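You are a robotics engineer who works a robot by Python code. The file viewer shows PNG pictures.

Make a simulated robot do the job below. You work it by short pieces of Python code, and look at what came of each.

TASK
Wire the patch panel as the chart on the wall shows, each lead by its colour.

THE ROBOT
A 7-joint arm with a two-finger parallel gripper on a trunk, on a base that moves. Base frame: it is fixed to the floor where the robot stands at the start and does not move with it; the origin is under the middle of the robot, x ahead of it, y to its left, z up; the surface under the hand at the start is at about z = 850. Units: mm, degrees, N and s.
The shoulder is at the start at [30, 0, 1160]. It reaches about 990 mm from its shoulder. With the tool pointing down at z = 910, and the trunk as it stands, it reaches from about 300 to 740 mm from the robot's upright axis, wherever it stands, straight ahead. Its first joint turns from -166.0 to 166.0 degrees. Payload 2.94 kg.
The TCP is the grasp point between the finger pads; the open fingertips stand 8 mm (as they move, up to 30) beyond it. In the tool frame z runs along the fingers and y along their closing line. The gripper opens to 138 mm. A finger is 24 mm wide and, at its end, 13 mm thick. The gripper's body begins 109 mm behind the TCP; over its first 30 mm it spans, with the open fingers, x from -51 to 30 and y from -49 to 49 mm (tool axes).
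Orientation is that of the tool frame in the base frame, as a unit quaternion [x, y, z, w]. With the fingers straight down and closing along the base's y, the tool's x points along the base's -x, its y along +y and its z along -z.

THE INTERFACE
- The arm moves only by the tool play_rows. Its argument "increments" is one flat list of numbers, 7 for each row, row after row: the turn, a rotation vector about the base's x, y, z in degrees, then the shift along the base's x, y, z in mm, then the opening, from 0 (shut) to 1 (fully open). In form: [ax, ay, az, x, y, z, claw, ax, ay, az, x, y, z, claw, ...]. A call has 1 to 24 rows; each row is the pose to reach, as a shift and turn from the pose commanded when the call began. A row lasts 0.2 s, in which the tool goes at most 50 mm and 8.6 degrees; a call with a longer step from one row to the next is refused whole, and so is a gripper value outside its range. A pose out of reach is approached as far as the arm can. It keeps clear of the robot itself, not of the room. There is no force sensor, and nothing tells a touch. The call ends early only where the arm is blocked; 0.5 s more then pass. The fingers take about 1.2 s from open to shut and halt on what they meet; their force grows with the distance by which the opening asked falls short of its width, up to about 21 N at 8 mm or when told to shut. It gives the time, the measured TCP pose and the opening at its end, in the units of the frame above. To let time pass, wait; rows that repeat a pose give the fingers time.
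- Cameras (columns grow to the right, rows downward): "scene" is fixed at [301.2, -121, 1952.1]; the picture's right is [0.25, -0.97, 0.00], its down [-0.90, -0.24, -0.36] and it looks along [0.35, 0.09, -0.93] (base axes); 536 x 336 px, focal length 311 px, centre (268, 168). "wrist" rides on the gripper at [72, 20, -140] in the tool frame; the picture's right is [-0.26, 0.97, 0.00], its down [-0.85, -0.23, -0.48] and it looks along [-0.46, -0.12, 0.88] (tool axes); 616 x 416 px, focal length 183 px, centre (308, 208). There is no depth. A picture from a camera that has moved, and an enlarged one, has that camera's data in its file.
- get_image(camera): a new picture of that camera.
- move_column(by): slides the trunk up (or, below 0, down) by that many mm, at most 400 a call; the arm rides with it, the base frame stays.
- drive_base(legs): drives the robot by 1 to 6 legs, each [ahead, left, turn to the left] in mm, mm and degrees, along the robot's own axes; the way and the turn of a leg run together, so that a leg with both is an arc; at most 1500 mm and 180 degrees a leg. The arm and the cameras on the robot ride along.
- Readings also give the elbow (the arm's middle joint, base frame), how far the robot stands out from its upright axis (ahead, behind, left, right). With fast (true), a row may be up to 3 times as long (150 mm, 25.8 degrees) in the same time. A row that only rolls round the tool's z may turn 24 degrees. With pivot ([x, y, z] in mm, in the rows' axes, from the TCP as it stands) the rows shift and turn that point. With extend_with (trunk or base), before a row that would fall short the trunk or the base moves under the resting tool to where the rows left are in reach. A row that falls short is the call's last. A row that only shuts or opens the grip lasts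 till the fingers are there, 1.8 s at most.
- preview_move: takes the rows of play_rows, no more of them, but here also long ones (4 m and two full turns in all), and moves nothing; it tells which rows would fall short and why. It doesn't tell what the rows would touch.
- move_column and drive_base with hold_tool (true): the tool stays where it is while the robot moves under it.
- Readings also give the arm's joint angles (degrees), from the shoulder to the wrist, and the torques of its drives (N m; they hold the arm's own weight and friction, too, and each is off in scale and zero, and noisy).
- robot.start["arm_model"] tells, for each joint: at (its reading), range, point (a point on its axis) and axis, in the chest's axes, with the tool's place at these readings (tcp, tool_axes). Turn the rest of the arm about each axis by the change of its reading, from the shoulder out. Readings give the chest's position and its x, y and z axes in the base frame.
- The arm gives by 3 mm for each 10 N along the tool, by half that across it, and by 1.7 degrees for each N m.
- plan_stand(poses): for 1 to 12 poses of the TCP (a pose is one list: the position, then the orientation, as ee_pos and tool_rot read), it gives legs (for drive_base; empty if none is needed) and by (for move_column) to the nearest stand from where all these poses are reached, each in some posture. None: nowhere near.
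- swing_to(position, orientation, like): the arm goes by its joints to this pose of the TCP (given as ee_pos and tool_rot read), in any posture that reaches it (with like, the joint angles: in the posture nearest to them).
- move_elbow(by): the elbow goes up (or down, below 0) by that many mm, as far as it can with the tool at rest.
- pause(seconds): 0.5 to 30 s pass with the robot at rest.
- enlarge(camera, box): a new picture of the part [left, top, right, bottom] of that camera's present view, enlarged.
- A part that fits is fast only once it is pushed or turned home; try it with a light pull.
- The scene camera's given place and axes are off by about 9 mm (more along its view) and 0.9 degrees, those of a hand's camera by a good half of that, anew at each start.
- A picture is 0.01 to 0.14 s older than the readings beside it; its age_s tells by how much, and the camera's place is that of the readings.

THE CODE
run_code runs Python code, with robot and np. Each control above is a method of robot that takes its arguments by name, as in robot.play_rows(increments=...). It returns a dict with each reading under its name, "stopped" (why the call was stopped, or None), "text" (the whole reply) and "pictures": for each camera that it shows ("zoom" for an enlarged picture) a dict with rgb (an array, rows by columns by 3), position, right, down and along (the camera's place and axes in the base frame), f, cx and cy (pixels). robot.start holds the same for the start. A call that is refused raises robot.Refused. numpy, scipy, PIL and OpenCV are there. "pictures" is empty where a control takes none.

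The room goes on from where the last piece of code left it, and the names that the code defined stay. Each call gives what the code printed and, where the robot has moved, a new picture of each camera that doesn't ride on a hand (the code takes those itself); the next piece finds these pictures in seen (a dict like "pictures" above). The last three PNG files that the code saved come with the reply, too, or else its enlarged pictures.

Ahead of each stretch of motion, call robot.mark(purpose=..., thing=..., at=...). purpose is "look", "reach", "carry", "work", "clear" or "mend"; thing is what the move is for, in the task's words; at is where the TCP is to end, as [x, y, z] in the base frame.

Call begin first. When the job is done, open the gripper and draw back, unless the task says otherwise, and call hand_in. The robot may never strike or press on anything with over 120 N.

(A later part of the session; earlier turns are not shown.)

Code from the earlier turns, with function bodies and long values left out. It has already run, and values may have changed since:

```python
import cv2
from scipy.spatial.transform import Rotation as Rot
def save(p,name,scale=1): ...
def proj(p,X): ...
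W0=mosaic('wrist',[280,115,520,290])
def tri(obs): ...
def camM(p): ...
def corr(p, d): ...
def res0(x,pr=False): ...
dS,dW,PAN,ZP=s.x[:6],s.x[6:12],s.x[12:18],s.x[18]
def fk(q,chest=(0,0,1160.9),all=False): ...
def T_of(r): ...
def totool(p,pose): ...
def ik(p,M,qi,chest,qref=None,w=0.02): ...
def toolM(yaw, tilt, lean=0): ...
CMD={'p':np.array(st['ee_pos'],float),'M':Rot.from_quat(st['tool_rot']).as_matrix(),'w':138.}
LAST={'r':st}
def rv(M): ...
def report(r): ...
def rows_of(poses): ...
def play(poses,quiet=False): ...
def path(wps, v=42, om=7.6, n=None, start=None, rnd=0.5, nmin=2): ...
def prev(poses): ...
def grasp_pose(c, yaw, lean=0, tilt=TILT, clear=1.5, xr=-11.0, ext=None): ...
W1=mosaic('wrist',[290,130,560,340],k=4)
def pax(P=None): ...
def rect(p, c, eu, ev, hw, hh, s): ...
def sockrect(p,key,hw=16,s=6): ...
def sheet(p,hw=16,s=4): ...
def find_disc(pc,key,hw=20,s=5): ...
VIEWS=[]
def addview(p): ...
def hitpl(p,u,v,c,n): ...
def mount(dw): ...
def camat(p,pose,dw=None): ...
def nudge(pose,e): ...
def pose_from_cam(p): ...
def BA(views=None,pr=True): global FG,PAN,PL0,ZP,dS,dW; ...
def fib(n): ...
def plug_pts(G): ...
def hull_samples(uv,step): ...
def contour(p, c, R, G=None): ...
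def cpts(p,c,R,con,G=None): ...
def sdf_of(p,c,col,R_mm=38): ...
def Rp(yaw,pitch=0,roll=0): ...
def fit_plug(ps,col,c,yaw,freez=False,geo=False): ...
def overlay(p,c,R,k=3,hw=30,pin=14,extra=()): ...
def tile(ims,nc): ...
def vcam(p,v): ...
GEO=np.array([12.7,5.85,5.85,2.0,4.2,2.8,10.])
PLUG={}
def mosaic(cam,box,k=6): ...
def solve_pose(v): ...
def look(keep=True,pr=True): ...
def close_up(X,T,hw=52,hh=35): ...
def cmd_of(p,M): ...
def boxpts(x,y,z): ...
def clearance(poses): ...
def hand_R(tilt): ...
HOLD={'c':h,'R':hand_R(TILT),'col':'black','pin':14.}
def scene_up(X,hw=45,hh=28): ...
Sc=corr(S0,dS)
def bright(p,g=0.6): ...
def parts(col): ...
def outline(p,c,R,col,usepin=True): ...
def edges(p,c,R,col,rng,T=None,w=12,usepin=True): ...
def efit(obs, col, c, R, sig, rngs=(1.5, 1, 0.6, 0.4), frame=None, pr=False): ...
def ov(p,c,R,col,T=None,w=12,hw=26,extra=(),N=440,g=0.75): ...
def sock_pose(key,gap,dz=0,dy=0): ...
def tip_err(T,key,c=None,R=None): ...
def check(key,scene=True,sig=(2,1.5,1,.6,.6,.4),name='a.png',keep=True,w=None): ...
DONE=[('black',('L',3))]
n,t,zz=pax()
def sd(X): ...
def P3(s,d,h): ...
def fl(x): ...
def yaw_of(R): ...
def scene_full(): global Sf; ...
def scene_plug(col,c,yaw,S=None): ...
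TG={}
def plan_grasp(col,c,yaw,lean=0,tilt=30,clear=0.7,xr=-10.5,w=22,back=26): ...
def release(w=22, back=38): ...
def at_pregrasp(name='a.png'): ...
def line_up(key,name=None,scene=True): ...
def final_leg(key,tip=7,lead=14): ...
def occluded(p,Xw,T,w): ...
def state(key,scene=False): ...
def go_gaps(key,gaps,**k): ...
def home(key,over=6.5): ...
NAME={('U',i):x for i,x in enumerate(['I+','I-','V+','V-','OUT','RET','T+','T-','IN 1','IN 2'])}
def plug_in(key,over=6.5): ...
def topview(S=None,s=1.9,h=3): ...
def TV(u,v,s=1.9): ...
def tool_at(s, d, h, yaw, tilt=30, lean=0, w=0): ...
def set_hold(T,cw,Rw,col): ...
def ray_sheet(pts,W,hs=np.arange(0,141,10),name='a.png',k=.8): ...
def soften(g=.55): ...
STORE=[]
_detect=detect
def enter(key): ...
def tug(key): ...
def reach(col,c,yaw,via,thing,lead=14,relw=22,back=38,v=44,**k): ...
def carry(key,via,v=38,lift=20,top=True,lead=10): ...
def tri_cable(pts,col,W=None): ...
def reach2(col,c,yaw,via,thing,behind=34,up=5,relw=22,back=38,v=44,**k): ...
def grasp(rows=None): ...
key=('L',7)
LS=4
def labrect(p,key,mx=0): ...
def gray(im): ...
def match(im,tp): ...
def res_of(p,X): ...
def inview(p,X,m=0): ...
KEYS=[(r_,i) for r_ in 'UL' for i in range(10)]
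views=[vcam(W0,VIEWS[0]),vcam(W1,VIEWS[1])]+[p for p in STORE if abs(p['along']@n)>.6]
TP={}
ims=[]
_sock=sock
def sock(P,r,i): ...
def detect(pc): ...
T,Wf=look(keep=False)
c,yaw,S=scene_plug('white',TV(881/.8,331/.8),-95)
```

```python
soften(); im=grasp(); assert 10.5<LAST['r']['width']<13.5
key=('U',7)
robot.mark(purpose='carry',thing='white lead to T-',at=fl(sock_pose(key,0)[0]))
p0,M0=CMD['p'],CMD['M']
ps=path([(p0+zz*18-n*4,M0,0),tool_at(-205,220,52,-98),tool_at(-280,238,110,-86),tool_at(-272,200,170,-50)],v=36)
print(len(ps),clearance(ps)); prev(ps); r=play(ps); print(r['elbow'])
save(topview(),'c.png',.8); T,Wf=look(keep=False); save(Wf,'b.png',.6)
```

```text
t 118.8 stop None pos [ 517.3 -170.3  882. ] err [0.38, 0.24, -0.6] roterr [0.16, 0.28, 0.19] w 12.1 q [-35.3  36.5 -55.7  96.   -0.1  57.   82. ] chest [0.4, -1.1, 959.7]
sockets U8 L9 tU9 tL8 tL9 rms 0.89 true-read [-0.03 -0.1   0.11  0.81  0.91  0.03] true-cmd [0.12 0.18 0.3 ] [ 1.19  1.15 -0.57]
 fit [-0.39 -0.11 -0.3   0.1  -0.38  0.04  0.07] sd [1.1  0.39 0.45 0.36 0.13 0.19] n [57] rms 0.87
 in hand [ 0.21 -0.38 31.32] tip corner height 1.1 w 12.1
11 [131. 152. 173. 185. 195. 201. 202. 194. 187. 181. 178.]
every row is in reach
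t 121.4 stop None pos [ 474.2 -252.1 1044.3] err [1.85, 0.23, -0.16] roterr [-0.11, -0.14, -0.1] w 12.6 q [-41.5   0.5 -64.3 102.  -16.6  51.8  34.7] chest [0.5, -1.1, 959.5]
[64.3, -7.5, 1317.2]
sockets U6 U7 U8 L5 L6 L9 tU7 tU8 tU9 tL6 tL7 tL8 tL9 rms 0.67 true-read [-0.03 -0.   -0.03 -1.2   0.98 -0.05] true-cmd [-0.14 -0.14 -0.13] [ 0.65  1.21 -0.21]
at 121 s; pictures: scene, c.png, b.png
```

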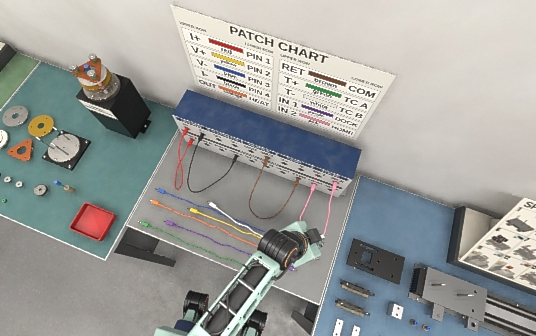

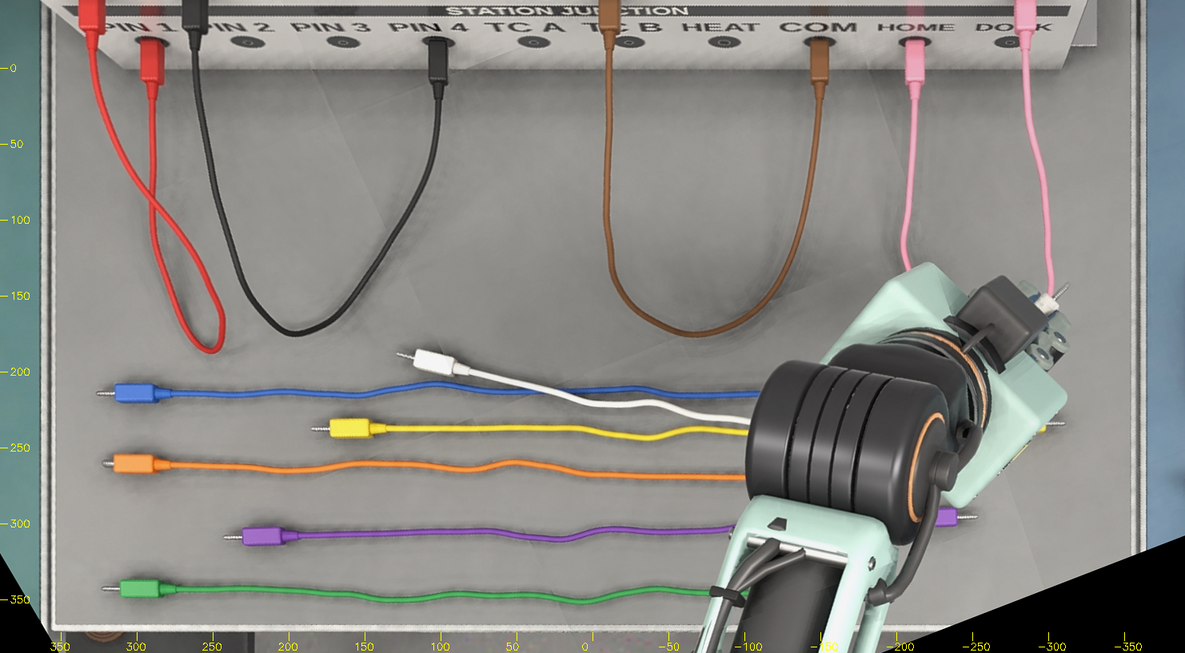

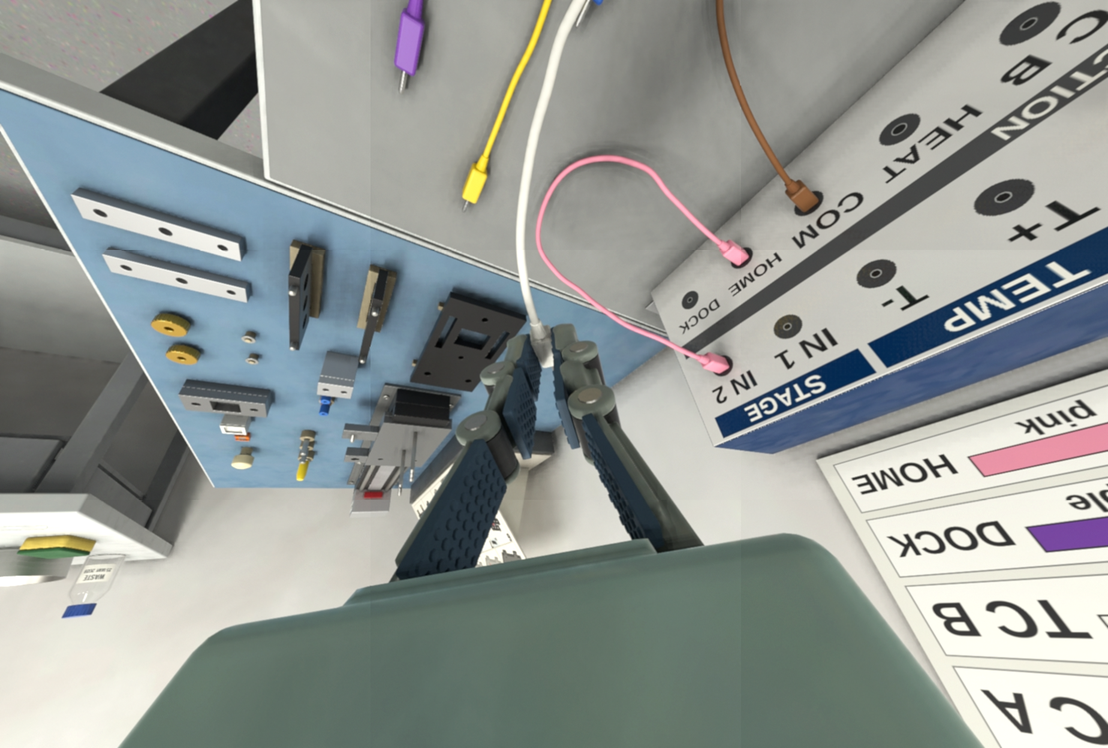

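```python
carry(key,[tool_at(-205,125,165,-22),tool_at(-160,72,142,-8)],lift=0)
```

```text
9 [169. 151. 133. 114.  93.  67.  46.  34.  24.]
every row is in reach
t 123.8 stop None pos [ 642.9 -157.5 1010.5] err [-0.99, 0.53, -0.75] roterr [0.06, -0.19, 0.1] w 12.6 q [-15.4  24.5 -45.2  83.1  32.8  53.3 -31.5] chest [0.5, -1.1, 959.7]
elbow [199.8, 24.5, 1276.9]
sockets U2 U3 U4 U6 U8 L1 L2 L5 L6 L9 tU3 tU4 tU5 tU6 tU9 tL2 tL3 tL5 tL6 tL8 tL9 rms 0.53 true-read [ 0.02 -0.01  0.1   0.37  0.42  0.38] true-cmd [ 0.08 -0.2   0.2 ] [-0.62  0.95 -0.37]
 fit [-0.39 -0.96 -0.12  0.03 -0.02  0.05  0.06] sd [1.06 0.94 0.47 0.27 0.12 0.2 ] n [58] rms 0.84
  tip: in -7.83 left 0.37 up 0.52 | face gap 21.83 | yaw 0.08 pitch(down) -1.15 roll -0.5
  tau6 -0.72
at 124 s; pictures: scene, a.png, b.png, c.png
```

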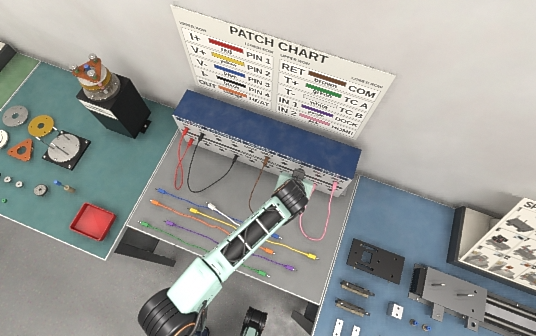

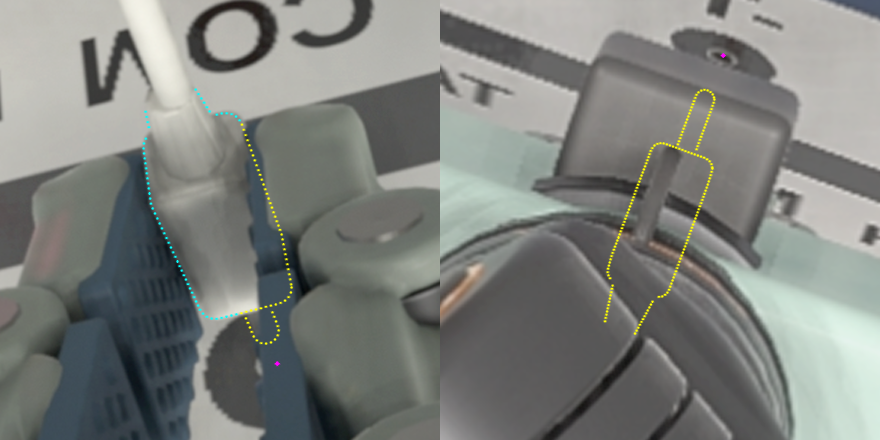

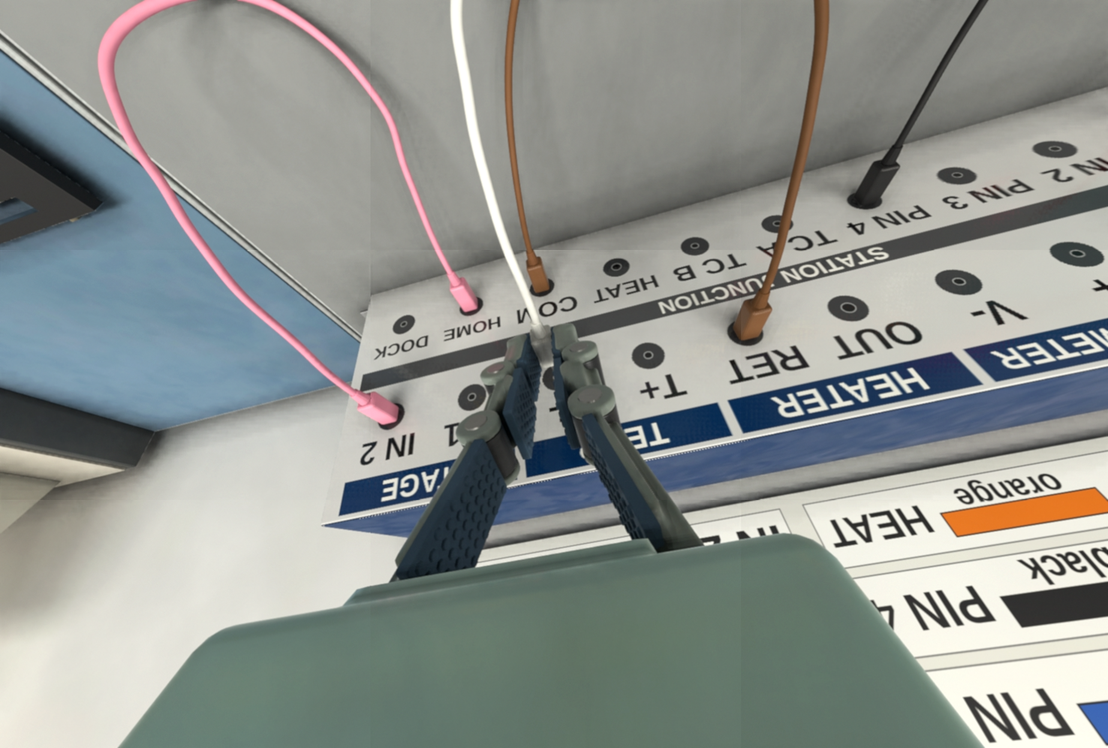

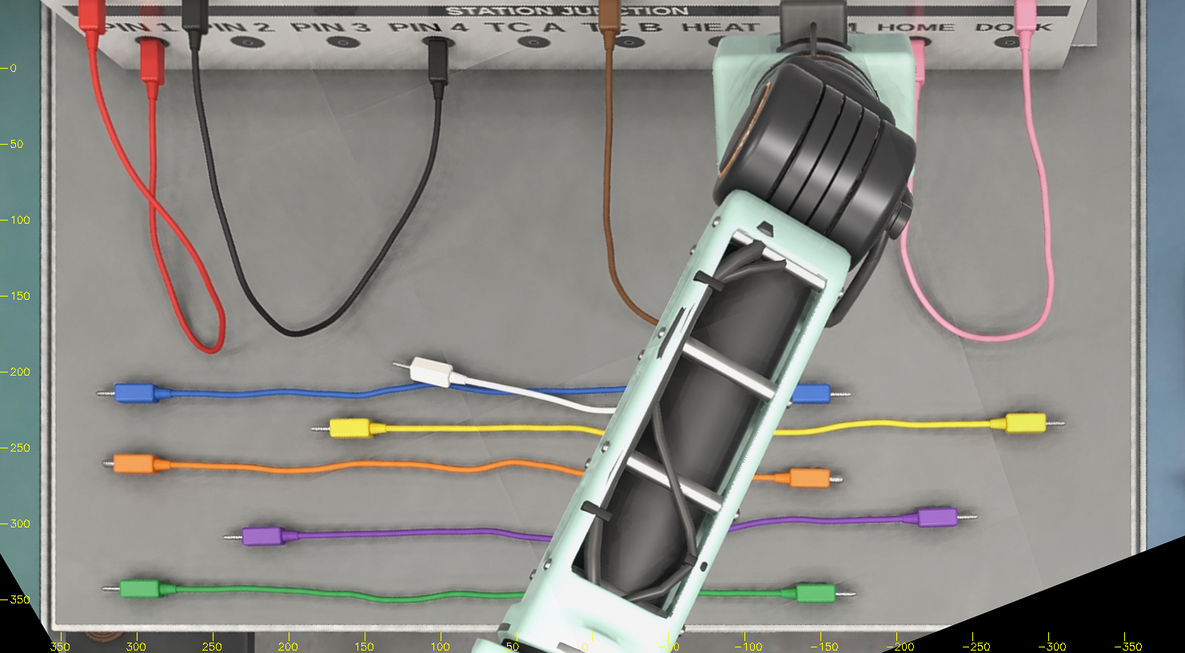

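```python
def sock_pose(key,gap,dz=0.3,dy=0):
    n,t,z=pax(); M=Rp(PAN[2],0,HOLD.get('roll',0)+HOLD.get('lean',0))@HOLD['R'].T
    c=sock(PAN,*key)-n*(gap+GEO[0])+z*dz+t*dy
    return c-M@HOLD['c'],M
plug_in(key)
save(topview(),'c.png',.8)
c,yaw,S=scene_plug('white',TV(431/.8,372/.8),74)
save(ov(S,c,Rp(yaw),'white',hw=45),'b.png',1.5)
```

```text
tip: in -7.83 left 0.37 up 0.52 | face gap 21.83 | yaw 0.08 pitch(down) -1.15 roll -0.5
  tip: in -2.30 left -0.81 up 0.28 | face gap 16.30 | yaw 0.01 pitch(down) -0.13 roll -0.9
  tip: in 3.61 left -0.00 up 1.19 | face gap 10.39 | yaw 0.03 pitch(down) -0.58 roll -0.9
  lag 0.8 push 0.9 N slip [-0.03 -0.02  0.04] w 12.6
  tip: in 13.19 left -0.04 up 0.91 | face gap 0.81 | yaw 0.13 pitch(down) 0.41 roll -0.8
  lag 6.9 push 14.2 N slip [0.02 0.   0.03] w 12.0
  tip: in 13.24 left -0.07 up 0.96 | face gap 0.76 | yaw 0.11 pitch(down) -0.55 roll -0.9
  lag -1.8 push -3.6 N slip [ 0.05 -0.    0.03] w 12.0
HOLDS
 fit [ 0.    0.   -0.91 -1.14  1.62 -0.    0.05] sd [0.05 0.05 0.57 0.22 0.13 0.05] n [113] rms 1.18
 plug white [519.48 112.82 854.7 ] yaw 73.1 sd [105.6  201.53   5.8 ]
at 128 s; pictures: scene, a.png, c.png, b.png
```

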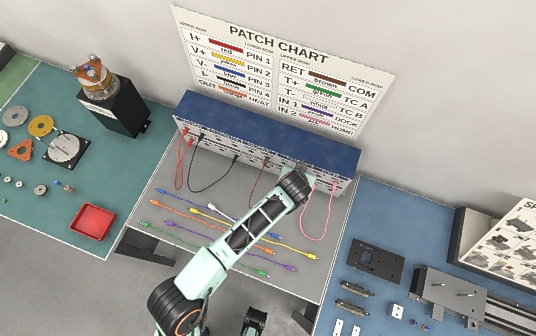

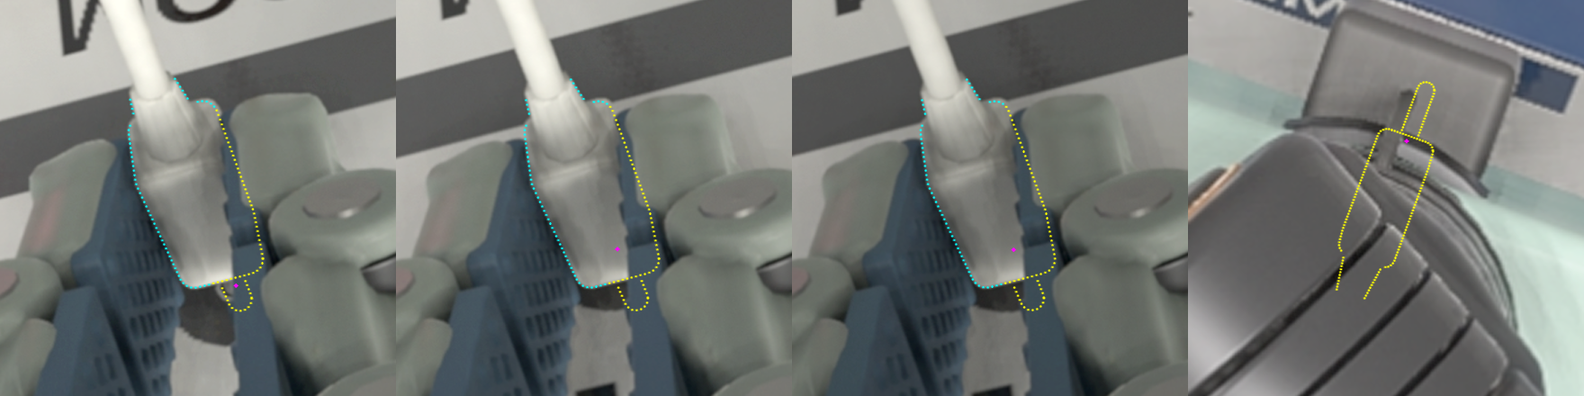

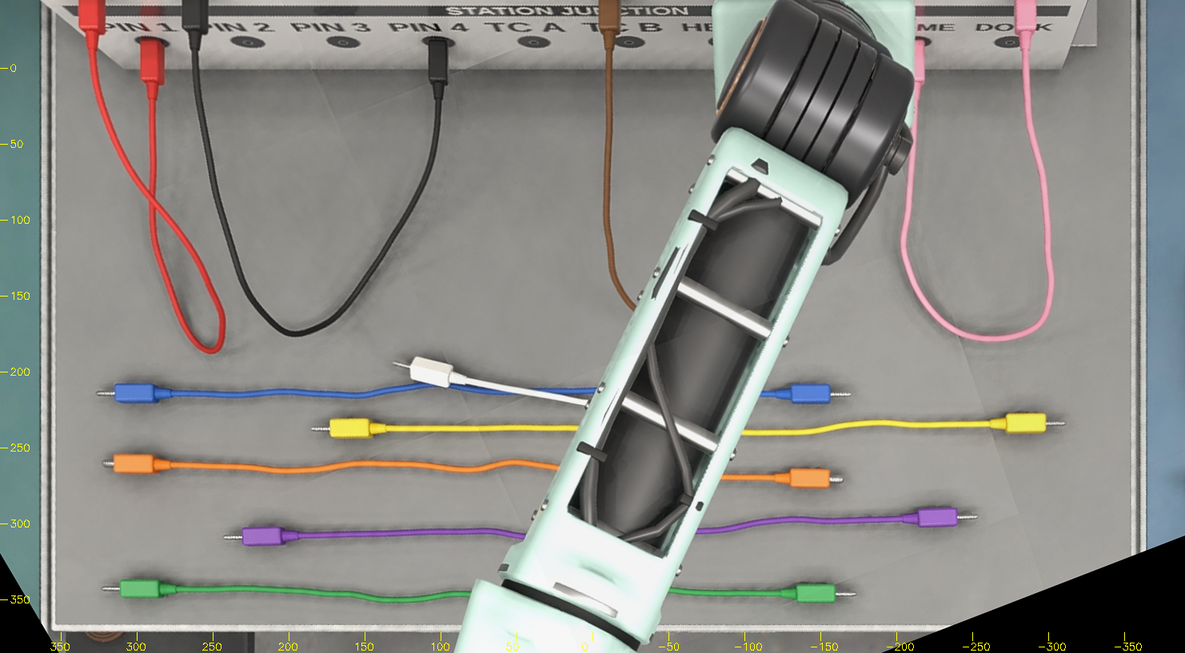

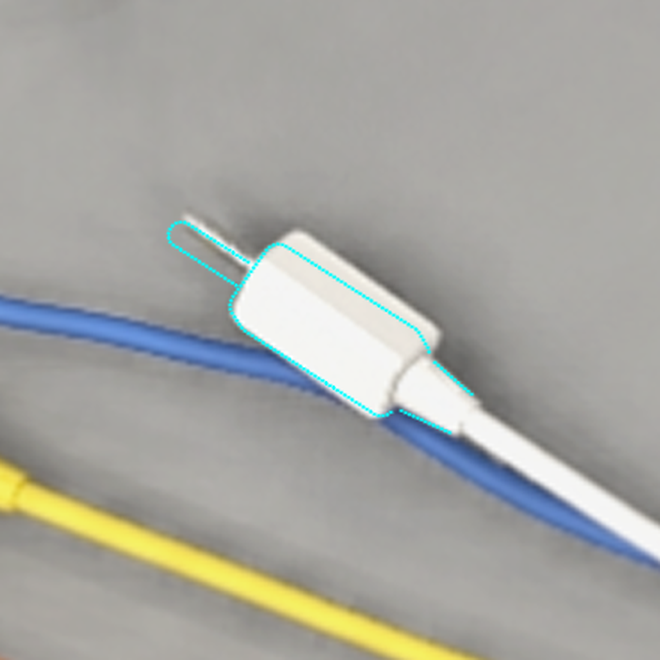

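```python
best=[]
for roll in (-40,-25,25,40):
    c2,R2=efit([(S,None,0,True)],'white',c+n*1.2+[0,0,1.8],Rp(yaw,0,roll),[12,3,4,2,2,.6],rngs=(1.5,1,.6,.4),frame=Rp(yaw),pr=True)
    print(roll,c2,Rot.from_matrix(R2).as_euler('ZYX',degrees=True)); best.append((c2,R2))
save(tile([ov(S,*b,'white',hw=32) for b in best],4),'c.png',.9)
```

```text
fit [-7.86  0.79 -3.07 -0.76  0.34  0.02  0.06] sd [5.56 2.22 0.39 0.21 0.1  0.6 ] n [184] rms 1.19
-40 [520.12 112.06 856.52] [ 69.97   0.58 -47.88]
 fit [-21.63   0.64  -3.02  -0.79   0.34   0.02   0.06] sd [5.46 2.26 0.42 0.21 0.1  0.6 ] n [184] rms 1.24
-25 [520.12 112.03 856.52] [ 70.02   0.06 -46.63]
 fit [11.96  0.66 -3.17 -0.74  0.33  0.02  0.06] sd [5.32 2.14 0.61 0.21 0.1  0.6 ] n [181] rms 1.20
25 [520.14 112.08 856.52] [70.01  0.99 36.93]
 fit [-0.85  0.82 -3.12 -0.74  0.32  0.02  0.06] sd [5.31 2.16 0.45 0.21 0.1  0.6 ] n [182] rms 1.19
40 [520.15 112.08 856.52] [69.96  0.79 39.13]
at 128 s; pictures: c.png
```

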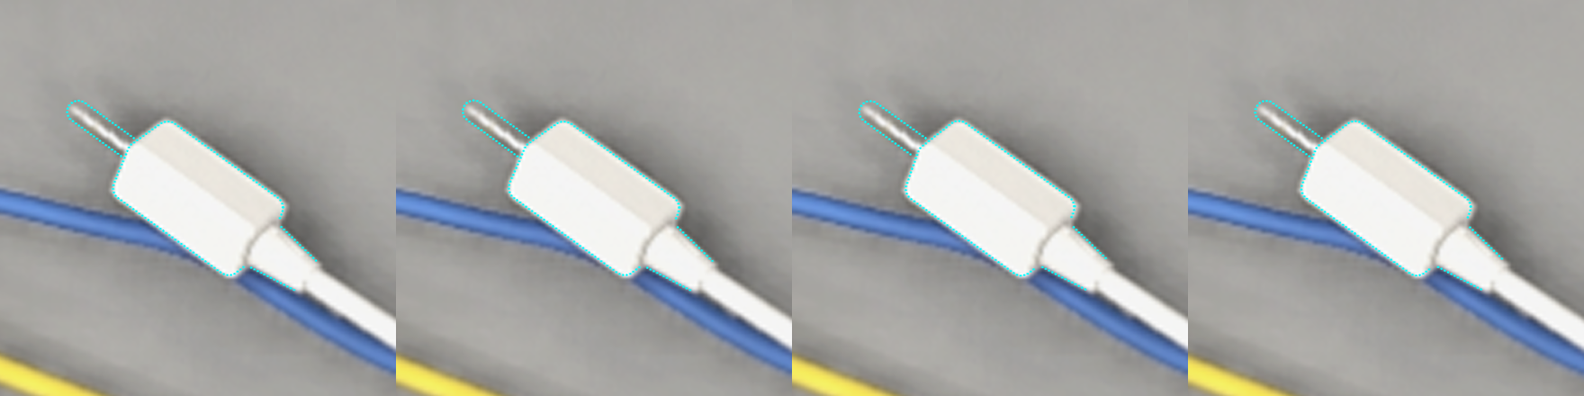

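```python
def at_pregrasp(name='a.png'):
    T,Wf=look(); Zp=close_up(TG['c'],T,52,35); w=LAST['r']['width']; free=TG.get('free')
    if free:
        R0,S_=free; c,R=efit([(Zp,T,w,True),(S_,None,0,True)],TG['col'],TG['c'],R0,[8,2,3,1.5,1.5,1.],rngs=(1.5,1,.6,.4),frame=Rp(TG['yaw']),pr=True); TG['R']=R
    else:
        c,R=efit([(Zp,T,w,False)],TG['col'],TG['c'],Rp(TG['yaw']),[.05,.05,4,2,2,.05],rngs=(2,1.5,1,.6,.4),pr=True); TG['R']=None
    print(' plug',c,'ypr',Rot.from_matrix(R).as_euler('ZYX',degrees=True),'moved',c-TG['c']); LAST['Zp']=Zp
    plan_grasp(TG['col'],c,yaw_of(R),TG['lean'],TG['tilt'],TG['clear'],TG['xr'],TG['w'])
    tips=[TG['gp']+TG['gM']@np.array([x,y,30]) for x in(-12,12) for y in (-TG['w']/2-13,-TG['w']/2,TG['w']/2,TG['w']/2+13)]
    return ov(Zp,c,R,TG['col'],T,w,hw=34,extra=tips)
c2,R2=best[3]; TG['free']=(R2,S)
reach('white',c2,70,[tool_at(-110,85,172,6),tool_at(-10,170,160,42),tool_at(62,210,85,66)],'white lead, other plug',clear=3.2,xr=-9.5,w=24)
```

```text
13 [ 13.  41.  66.  85. 100. 116. 133. 147. 160. 171. 168. 164. 162.]
every row is in reach
t 131.4 stop None pos [509.4  87.3 906.2] err [-1.18, 1.29, -0.65] roterr [0.21, -0.09, -0.25] w 23.9 q [ -19.5   16.   -29.3  108.3   44.6   59.6 -102.3] chest [-0.4, 1.5, 960.1]
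elbow [154.4, 23.3, 1298.6]
sockets U4 L2 L4 tU4 tL2 tL3 tL4 rms 0.71 true-read [ 0.01  0.02  0.02  0.41 -1.79  0.13] true-cmd [ 0.22 -0.07 -0.24] [-0.77 -0.5  -0.52]
 fit [ 0.55 -0.94  0.12 -0.25  0.13  0.58  0.14] sd [1.77 0.84 0.27 0.16 0.05 0.21] n [115, 182] rms 1.11
 plug [519.94 111.88 857.1 ] ypr [70.09 -0.15 39.68] moved [-0.21 -0.19  0.58]
at 131 s; pictures: scene, a.png, b.png
```

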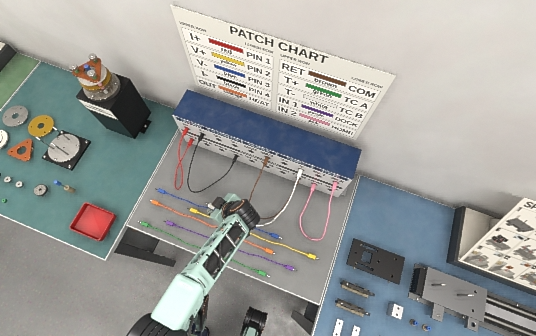

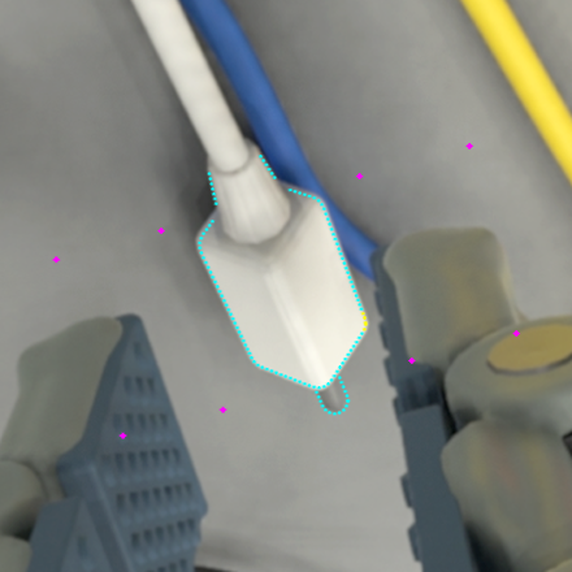

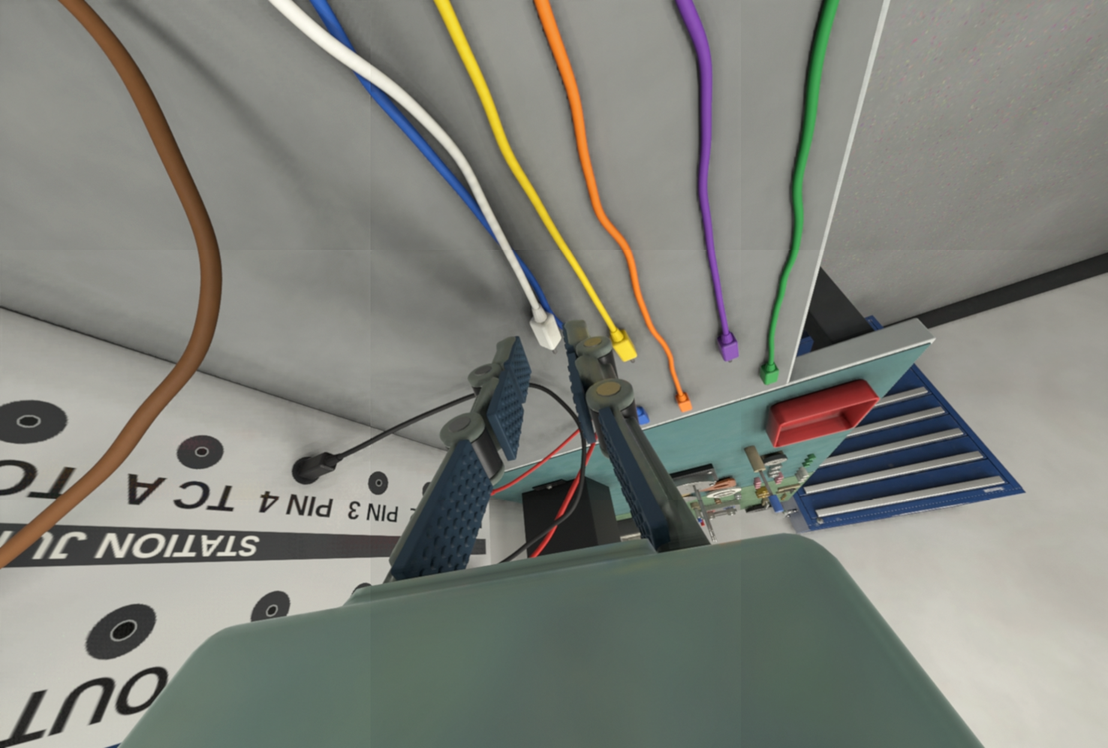

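```python
soften(); cp,cM=cmd_of(TG['gp'],TG['gM'])
r=play(path([(cp,cM,TG['w'])],v=14,nmin=3)+[(cp,cM,0)]); w=r['width']
T,Wf=look(); Zp=close_up(TG['c'],T,52,35); Ss=scene_up(TG['c'])
c0=TG['c']-T[1][:,1]*((TG['c']-T[0])@T[1][:,1]); ims=[]; fits=[]
for roll in (40,20,0,-20):
    c,R=efit([(Zp,T,w,False),(Ss,T,w,True)],'white',c0,Rp(TG['yaw'],0,roll),[10,2,1,.8,.5,.8],rngs=(1.5,1,.6,.4),frame=Rp(TG['yaw']),pr=True); fits.append((c,R))
    print(T[1].T@(c-T[0]),Rot.from_matrix(R).as_euler('ZYX',degrees=True)); ims.append(ov(Zp,c,R,'white',T,w))
save(tile(ims+[ov(Ss,*fits[0],'white',T,w,hw=40)],3),'a.png')
```

```text
t 133.0 stop None pos [514.1 100.3 883.8] err [-1.32, 1.68, -0.68] roterr [-0.18, -0.12, 0.0] w 16.7 q [ -19.9   18.2  -27.7  109.3   46.4   56.5 -103.7] chest [-0.3, 1.5, 960.1]
sockets L2 L4 tL2 tL3 tL4 rms 0.73 true-read [ 0.12 -0.09 -0.05  0.21 -1.55  0.09] true-cmd [-0.06 -0.21 -0.05] [-1.11  0.12 -0.59]
 fit [ 0.32 -1.73  0.22 -1.15 -0.15  0.49  0.05] sd [1.8  0.94 0.39 0.52 0.14 0.42] n [70, 12] rms 1.12
[ 1.68 -0.14 29.35] [70.3  -1.74 40.31]
 fit [18.89 -1.71  0.51 -1.14 -0.19  0.45  0.02] sd [1.96 0.88 0.45 0.51 0.14 0.42] n [70, 12] rms 1.24
[ 1.69 -0.19 29.38] [70.3  -1.77 38.89]
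 fit [23.14  1.08 -0.37 -0.92 -0.17  0.28  0.01] sd [3.39 1.1  0.5  0.45 0.15 0.41] n [62, 11] rms 1.34
[ 1.58 -0.17 29.64] [69.94  1.12 23.14]
 fit [-28.61  -1.69  -0.12  -1.15  -0.14   0.5    0.06] sd [1.77 1.03 0.34 0.52 0.13 0.41] n [71, 12] rms 1.35
[ 1.67 -0.14 29.34] [ 70.39  -1.65 -48.62]
at 133 s; pictures: scene, a.png
```

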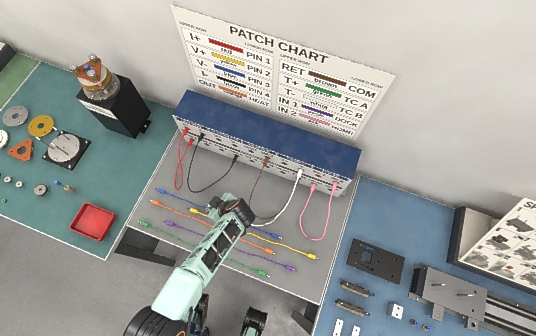

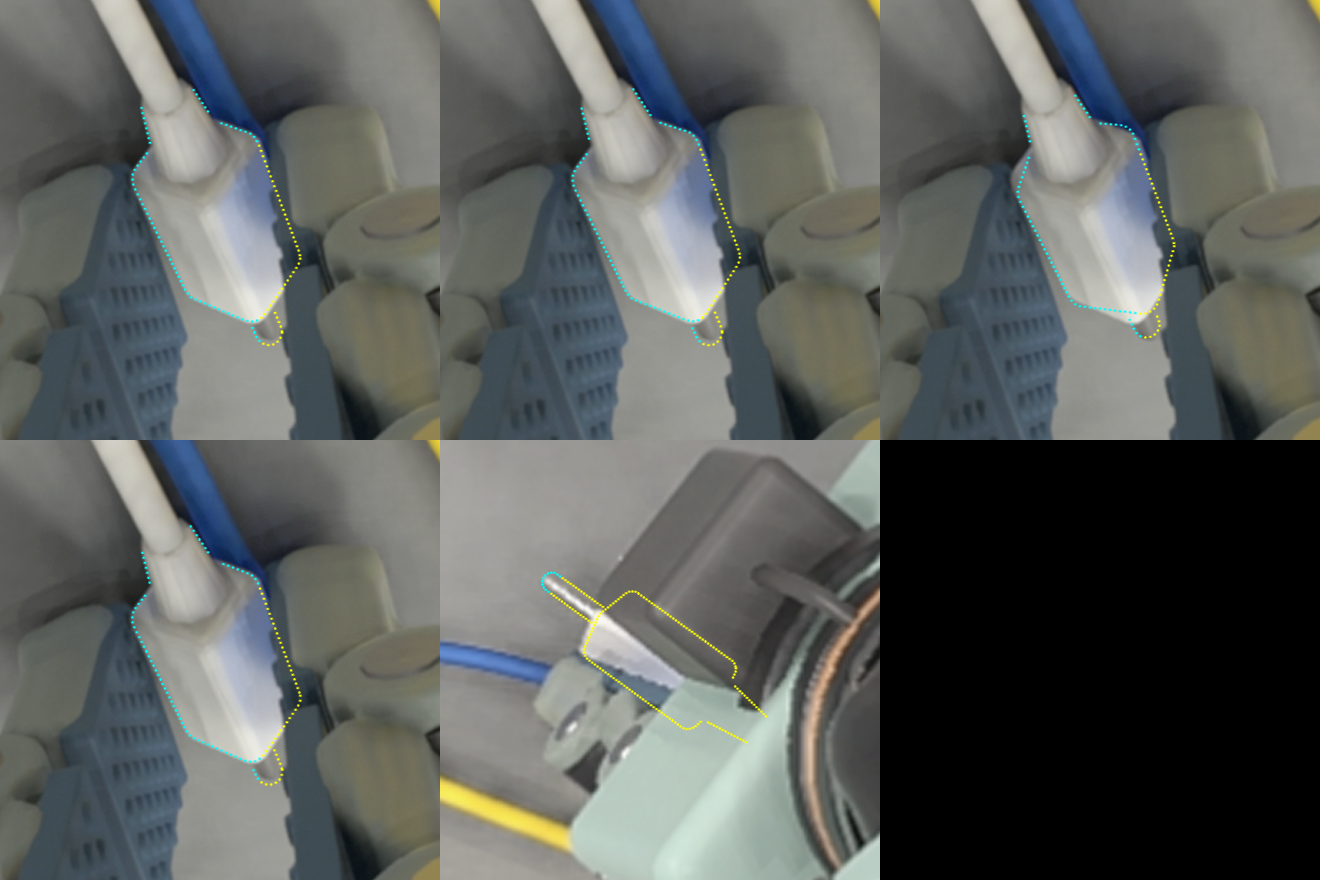

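```python
c,R=efit([(Zp,T,w,True),(Ss,T,w,True)],'white',np.r_[c0[:2],857.2],Rp(TG['yaw'],0,40),[5,.3,1,.6,.5,.15],rngs=(1,.6,.4),frame=Rp(TG['yaw']),pr=True)
set_hold(T,c,R,'white'); HOLD['lean']=-20; print(HOLD)
def carry(key,via,v=38,lift=20,top=True,lead=10,side=0,wmax=13.5):
    assert 10.5<LAST['r']['width']<wmax
    robot.mark(purpose='carry',thing=HOLD['col']+' lead to '+NAME[key],at=fl(sock_pose(key,0)[0]))
    p0,M0=CMD['p'],CMD['M']; fin=final_leg(key,lead=lead); fin[0]=(fin[0][0]+t*side,)+fin[0][1:]
    ps=path(([(p0+zz*lift,M0,0)] if lift else [])+list(via)+[fin[0]],v=v)+[fin[1]]
    cl=clearance(ps); print(len(ps),cl); pv=robot.preview_move(increments=rows_of(ps[:24]))['text']; print(pv)
    assert cl.min()>4 and pv.startswith('every row')
    r=play(ps); print('elbow',r['elbow'])
    ims=line_up(key); STORE.append(LAST['W']); save(tile(ims,2),'a.png'); save(LAST['W'],'b.png',.6)
    if top: save(topview(),'c.png',.8)
key=('L',5); print(clearance([(*sock_pose(key,0),0)]))
carry(key,[tool_at(72,160,58,48),tool_at(30,100,62,16,lean=-12),tool_at(-8,62,54,-2,lean=-20)],wmax=17.5,side=3)
```

```text
fit [ 0.47 -0.12  0.16 -0.58 -0.19  0.03  0.13] sd [2.19 0.29 0.36 0.27 0.1  0.14] n [70, 12] rms 1.27
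{'c': array([ 1.36, -0.18, 29.93]), 'R': array([[-0.87, -0.32, -0.37],
       [-0.  ,  0.76, -0.65],
       [ 0.49, -0.57, -0.66]]), 'col': 'white', 'pin': 14.0, 'roll': np.float64(40.699265283886966), 'lean': -20}
[1.]
14 [158. 150. 142. 136. 126. 114. 102.  91.  79.  67.  53.  41.  32.  22.]
every row is in reach
t 136.3 stop None pos [659.1 -29.5 923.2] err [-0.09, 0.18, -0.98] roterr [0.08, -0.12, 0.12] w 16.7 q [-47.   36.1 -57.5  92.5  13.1  37.3  -4.6] chest [-0.4, 1.5, 960.0]
elbow [207.9, 146.0, 1242.5]
sockets U2 L2 L4 L9 tU2 tU7 tU8 tU9 tL2 tL3 tL8 tL9 rms 0.57 true-read [-0.08  0.07 -0.06 -0.18  0.71 -0.63] true-cmd [-0.   -0.05  0.07] [-0.27  0.89 -1.61]
 fit [ 0.13  0.07  0.32 -0.04  0.13  0.    0.09] sd [1.31 0.6  0.62 0.31 0.23 0.15] n [62] rms 0.91
  tip: in -7.60 left 0.55 up -0.95 | face gap 21.60 | yaw 0.39 pitch(down) -0.10 roll 20.8
  tau6 -0.93
at 137 s; pictures: scene, a.png, b.png, c.png
```

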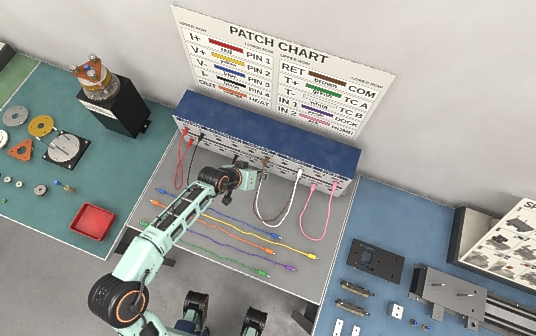

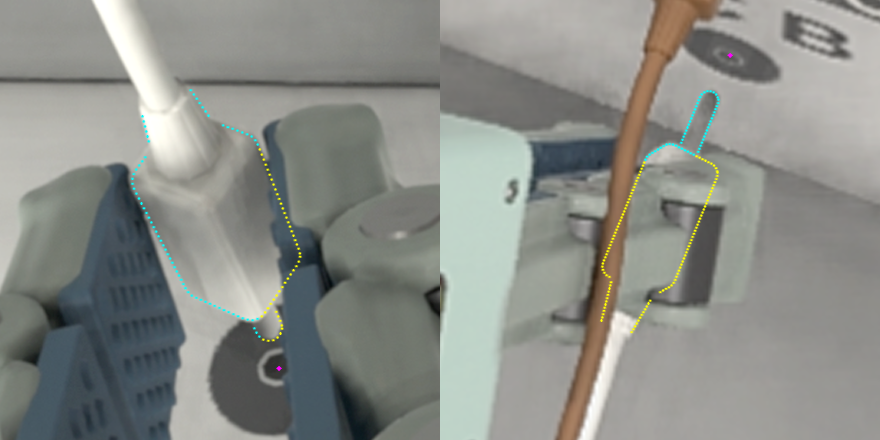

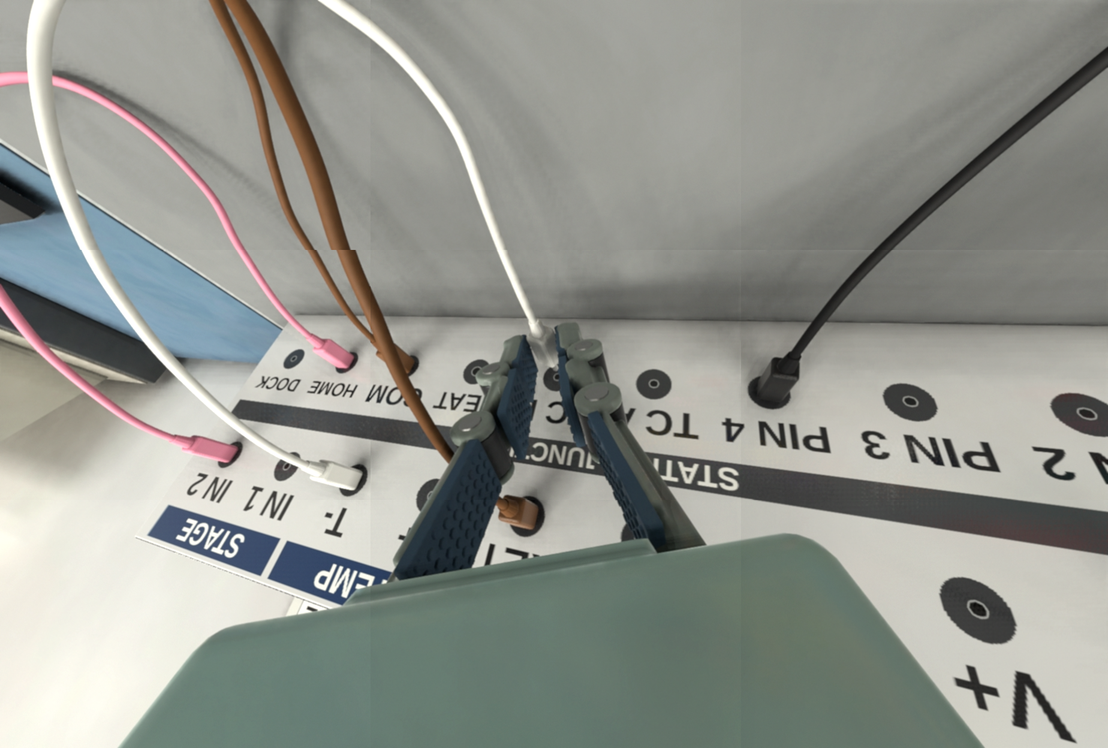

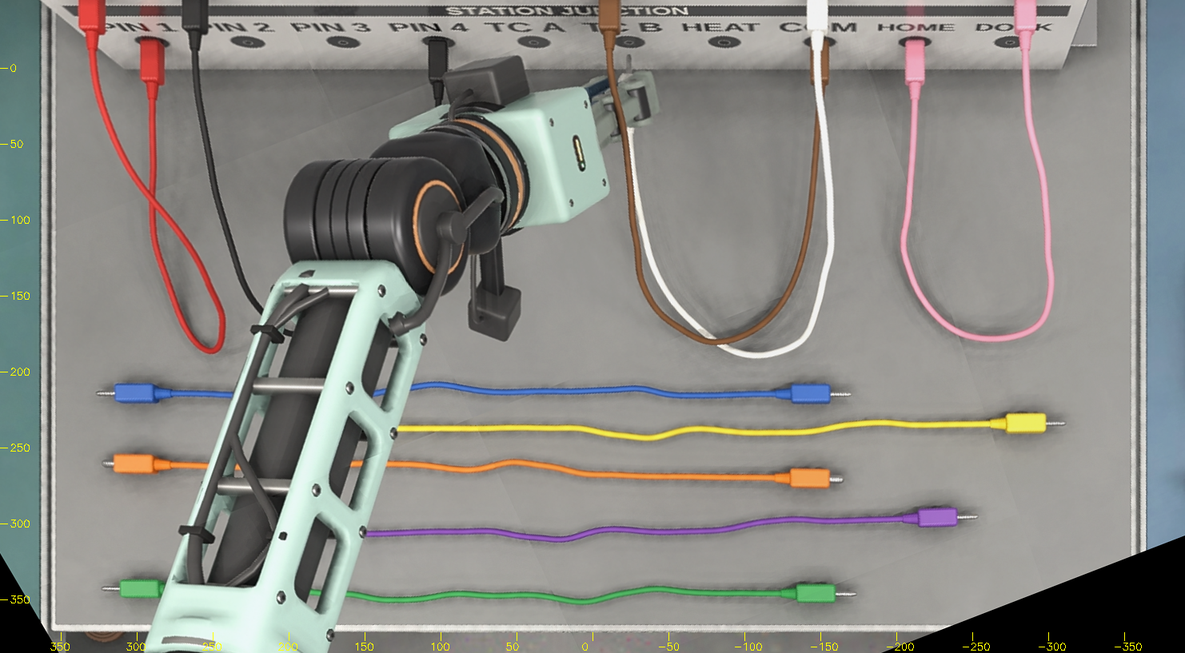

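```python
plug_in(key)
save(LAST['W'],'b.png',.6); save(topview(),'c.png',.8)
```

```text
tip: in -7.60 left 0.55 up -0.95 | face gap 21.60 | yaw 0.39 pitch(down) -0.10 roll 20.8
  tip: in -2.65 left 0.37 up -0.24 | face gap 16.65 | yaw -0.17 pitch(down) -0.07 roll 20.8
  tip: in 3.71 left 0.19 up 0.65 | face gap 10.29 | yaw -0.17 pitch(down) -0.42 roll 20.7
  lag 0.5 push 3.0 N slip [-0.2  -0.09  0.12] w 16.7
  tip: in 13.33 left -0.21 up 0.50 | face gap 0.67 | yaw -0.36 pitch(down) -0.07 roll 20.9
  lag 6.6 push 13.5 N slip [-0.2  -0.27  0.17] w 16.7
  tip: in 13.29 left -0.06 up 0.64 | face gap 0.70 | yaw -0.01 pitch(down) -0.83 roll 20.6
  lag -2.2 push -1.8 N slip [-0.27 -0.24  0.16] w 16.7
HOLDS
at 140 s; pictures: scene, a.png, b.png, c.png
```

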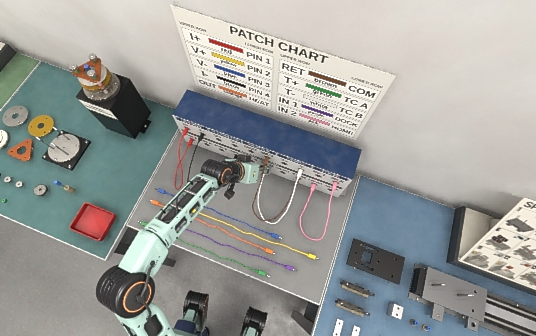

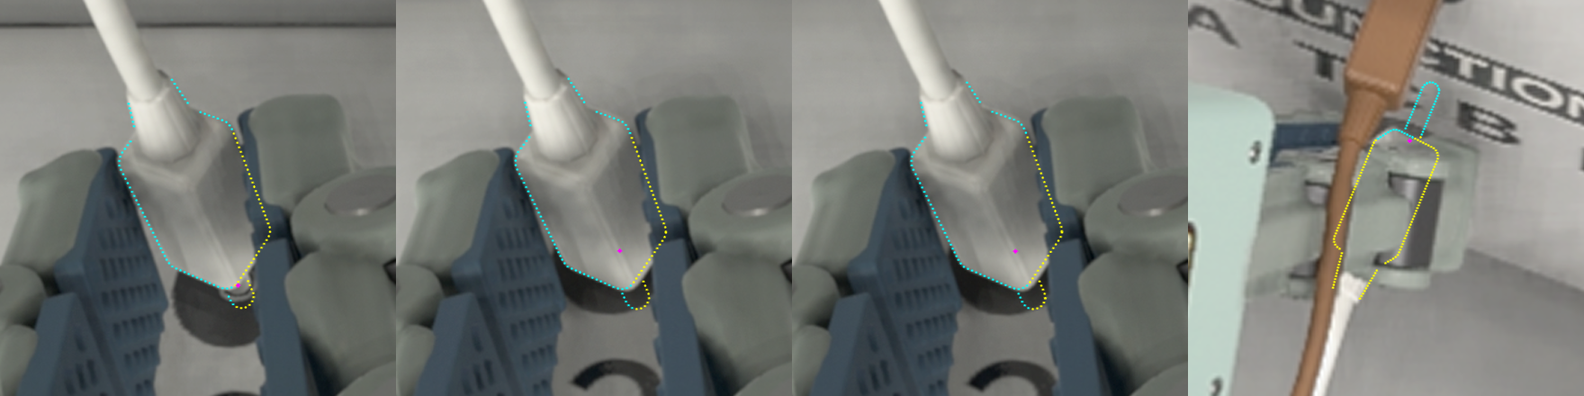

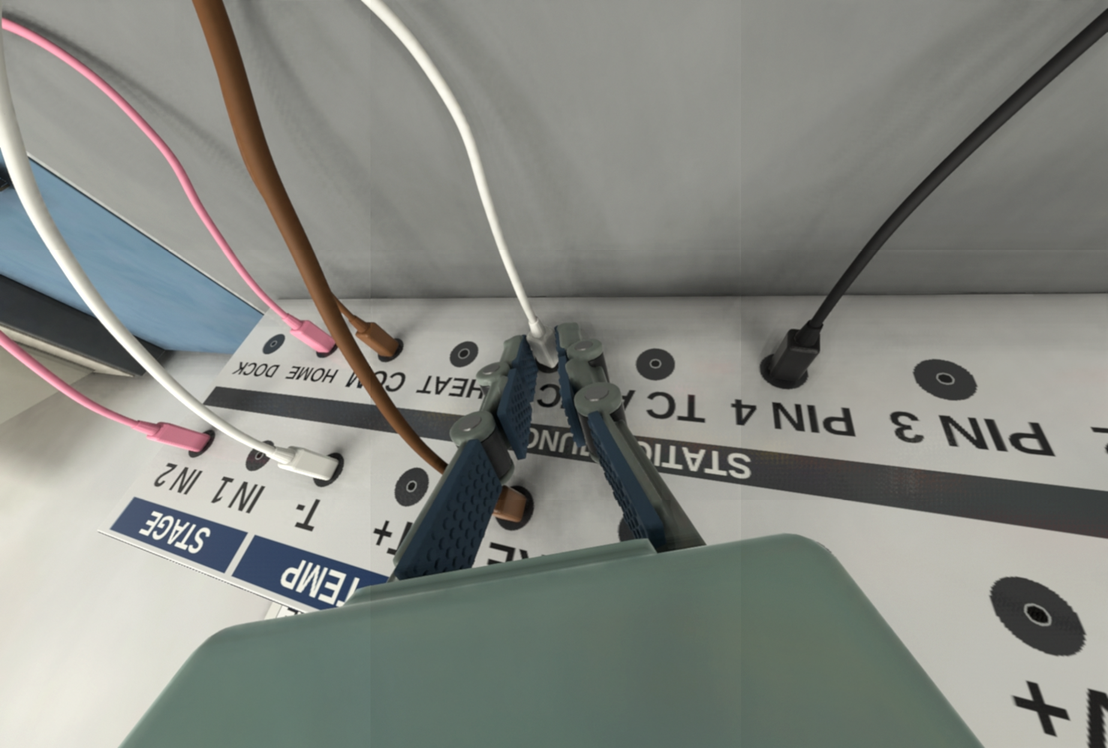

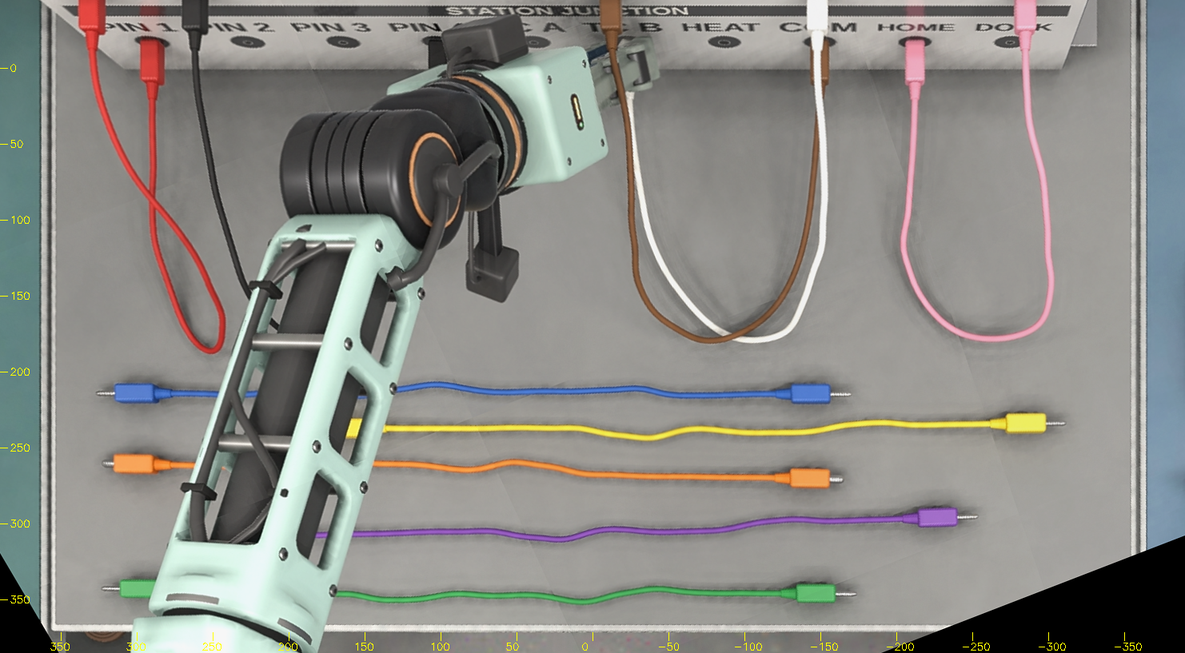

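```python
TG['free']=None; HOLD['lean']=0
c,yaw,S=scene_plug('blue',*PLUG[('blue',0)])
reach('blue',c,yaw,[tool_at(12,75,105,4,lean=-14),tool_at(95,190,120,40),tool_at(225,226,102,76)],'blue lead, left plug',clear=1.4,w=22,relw=27)
```

```text
fit [-0.    0.    0.11 -0.07  0.59 -0.   -0.23] sd [0.05 0.05 0.53 0.2  0.09 0.05] n [133] rms 0.92
 plug blue [526.49 306.54 854.7 ] yaw 83.7 sd [298.98 214.98   5.8 ]
16 [ 12.  35.  58.  79.  99. 119. 140. 158. 170. 177. 183. 184. 181. 173. 167. 166.]
every row is in reach
t 144.5 stop None pos [522.1 279.7 905.1] err [-0.99, 1.69, 0.05] roterr [0.04, 0.07, -0.19] w 22.1 q [-41.6  26.7 -32.8  95.   49.9  61.6 -95.4] chest [-0.4, 0.2, 961.3]
elbow [182.2, 111.2, 1269.2]
sockets  rms 0.63 true-read [ 0.08  0.01  0.1  -0.31  0.06 -0.36] true-cmd [ 0.12  0.07 -0.09] [-1.3   1.76 -0.3 ]
 fit [ 0.   -0.    0.32  1.11  0.3   0.    0.09] sd [0.05 0.05 0.27 0.16 0.04 0.05] n [109] rms 0.67
 plug [526.32 307.67 854.7 ] ypr [83.98 -0.    0.  ] moved [-0.18  1.13  0.  ]
at 144 s; pictures: scene, a.png, b.png
```

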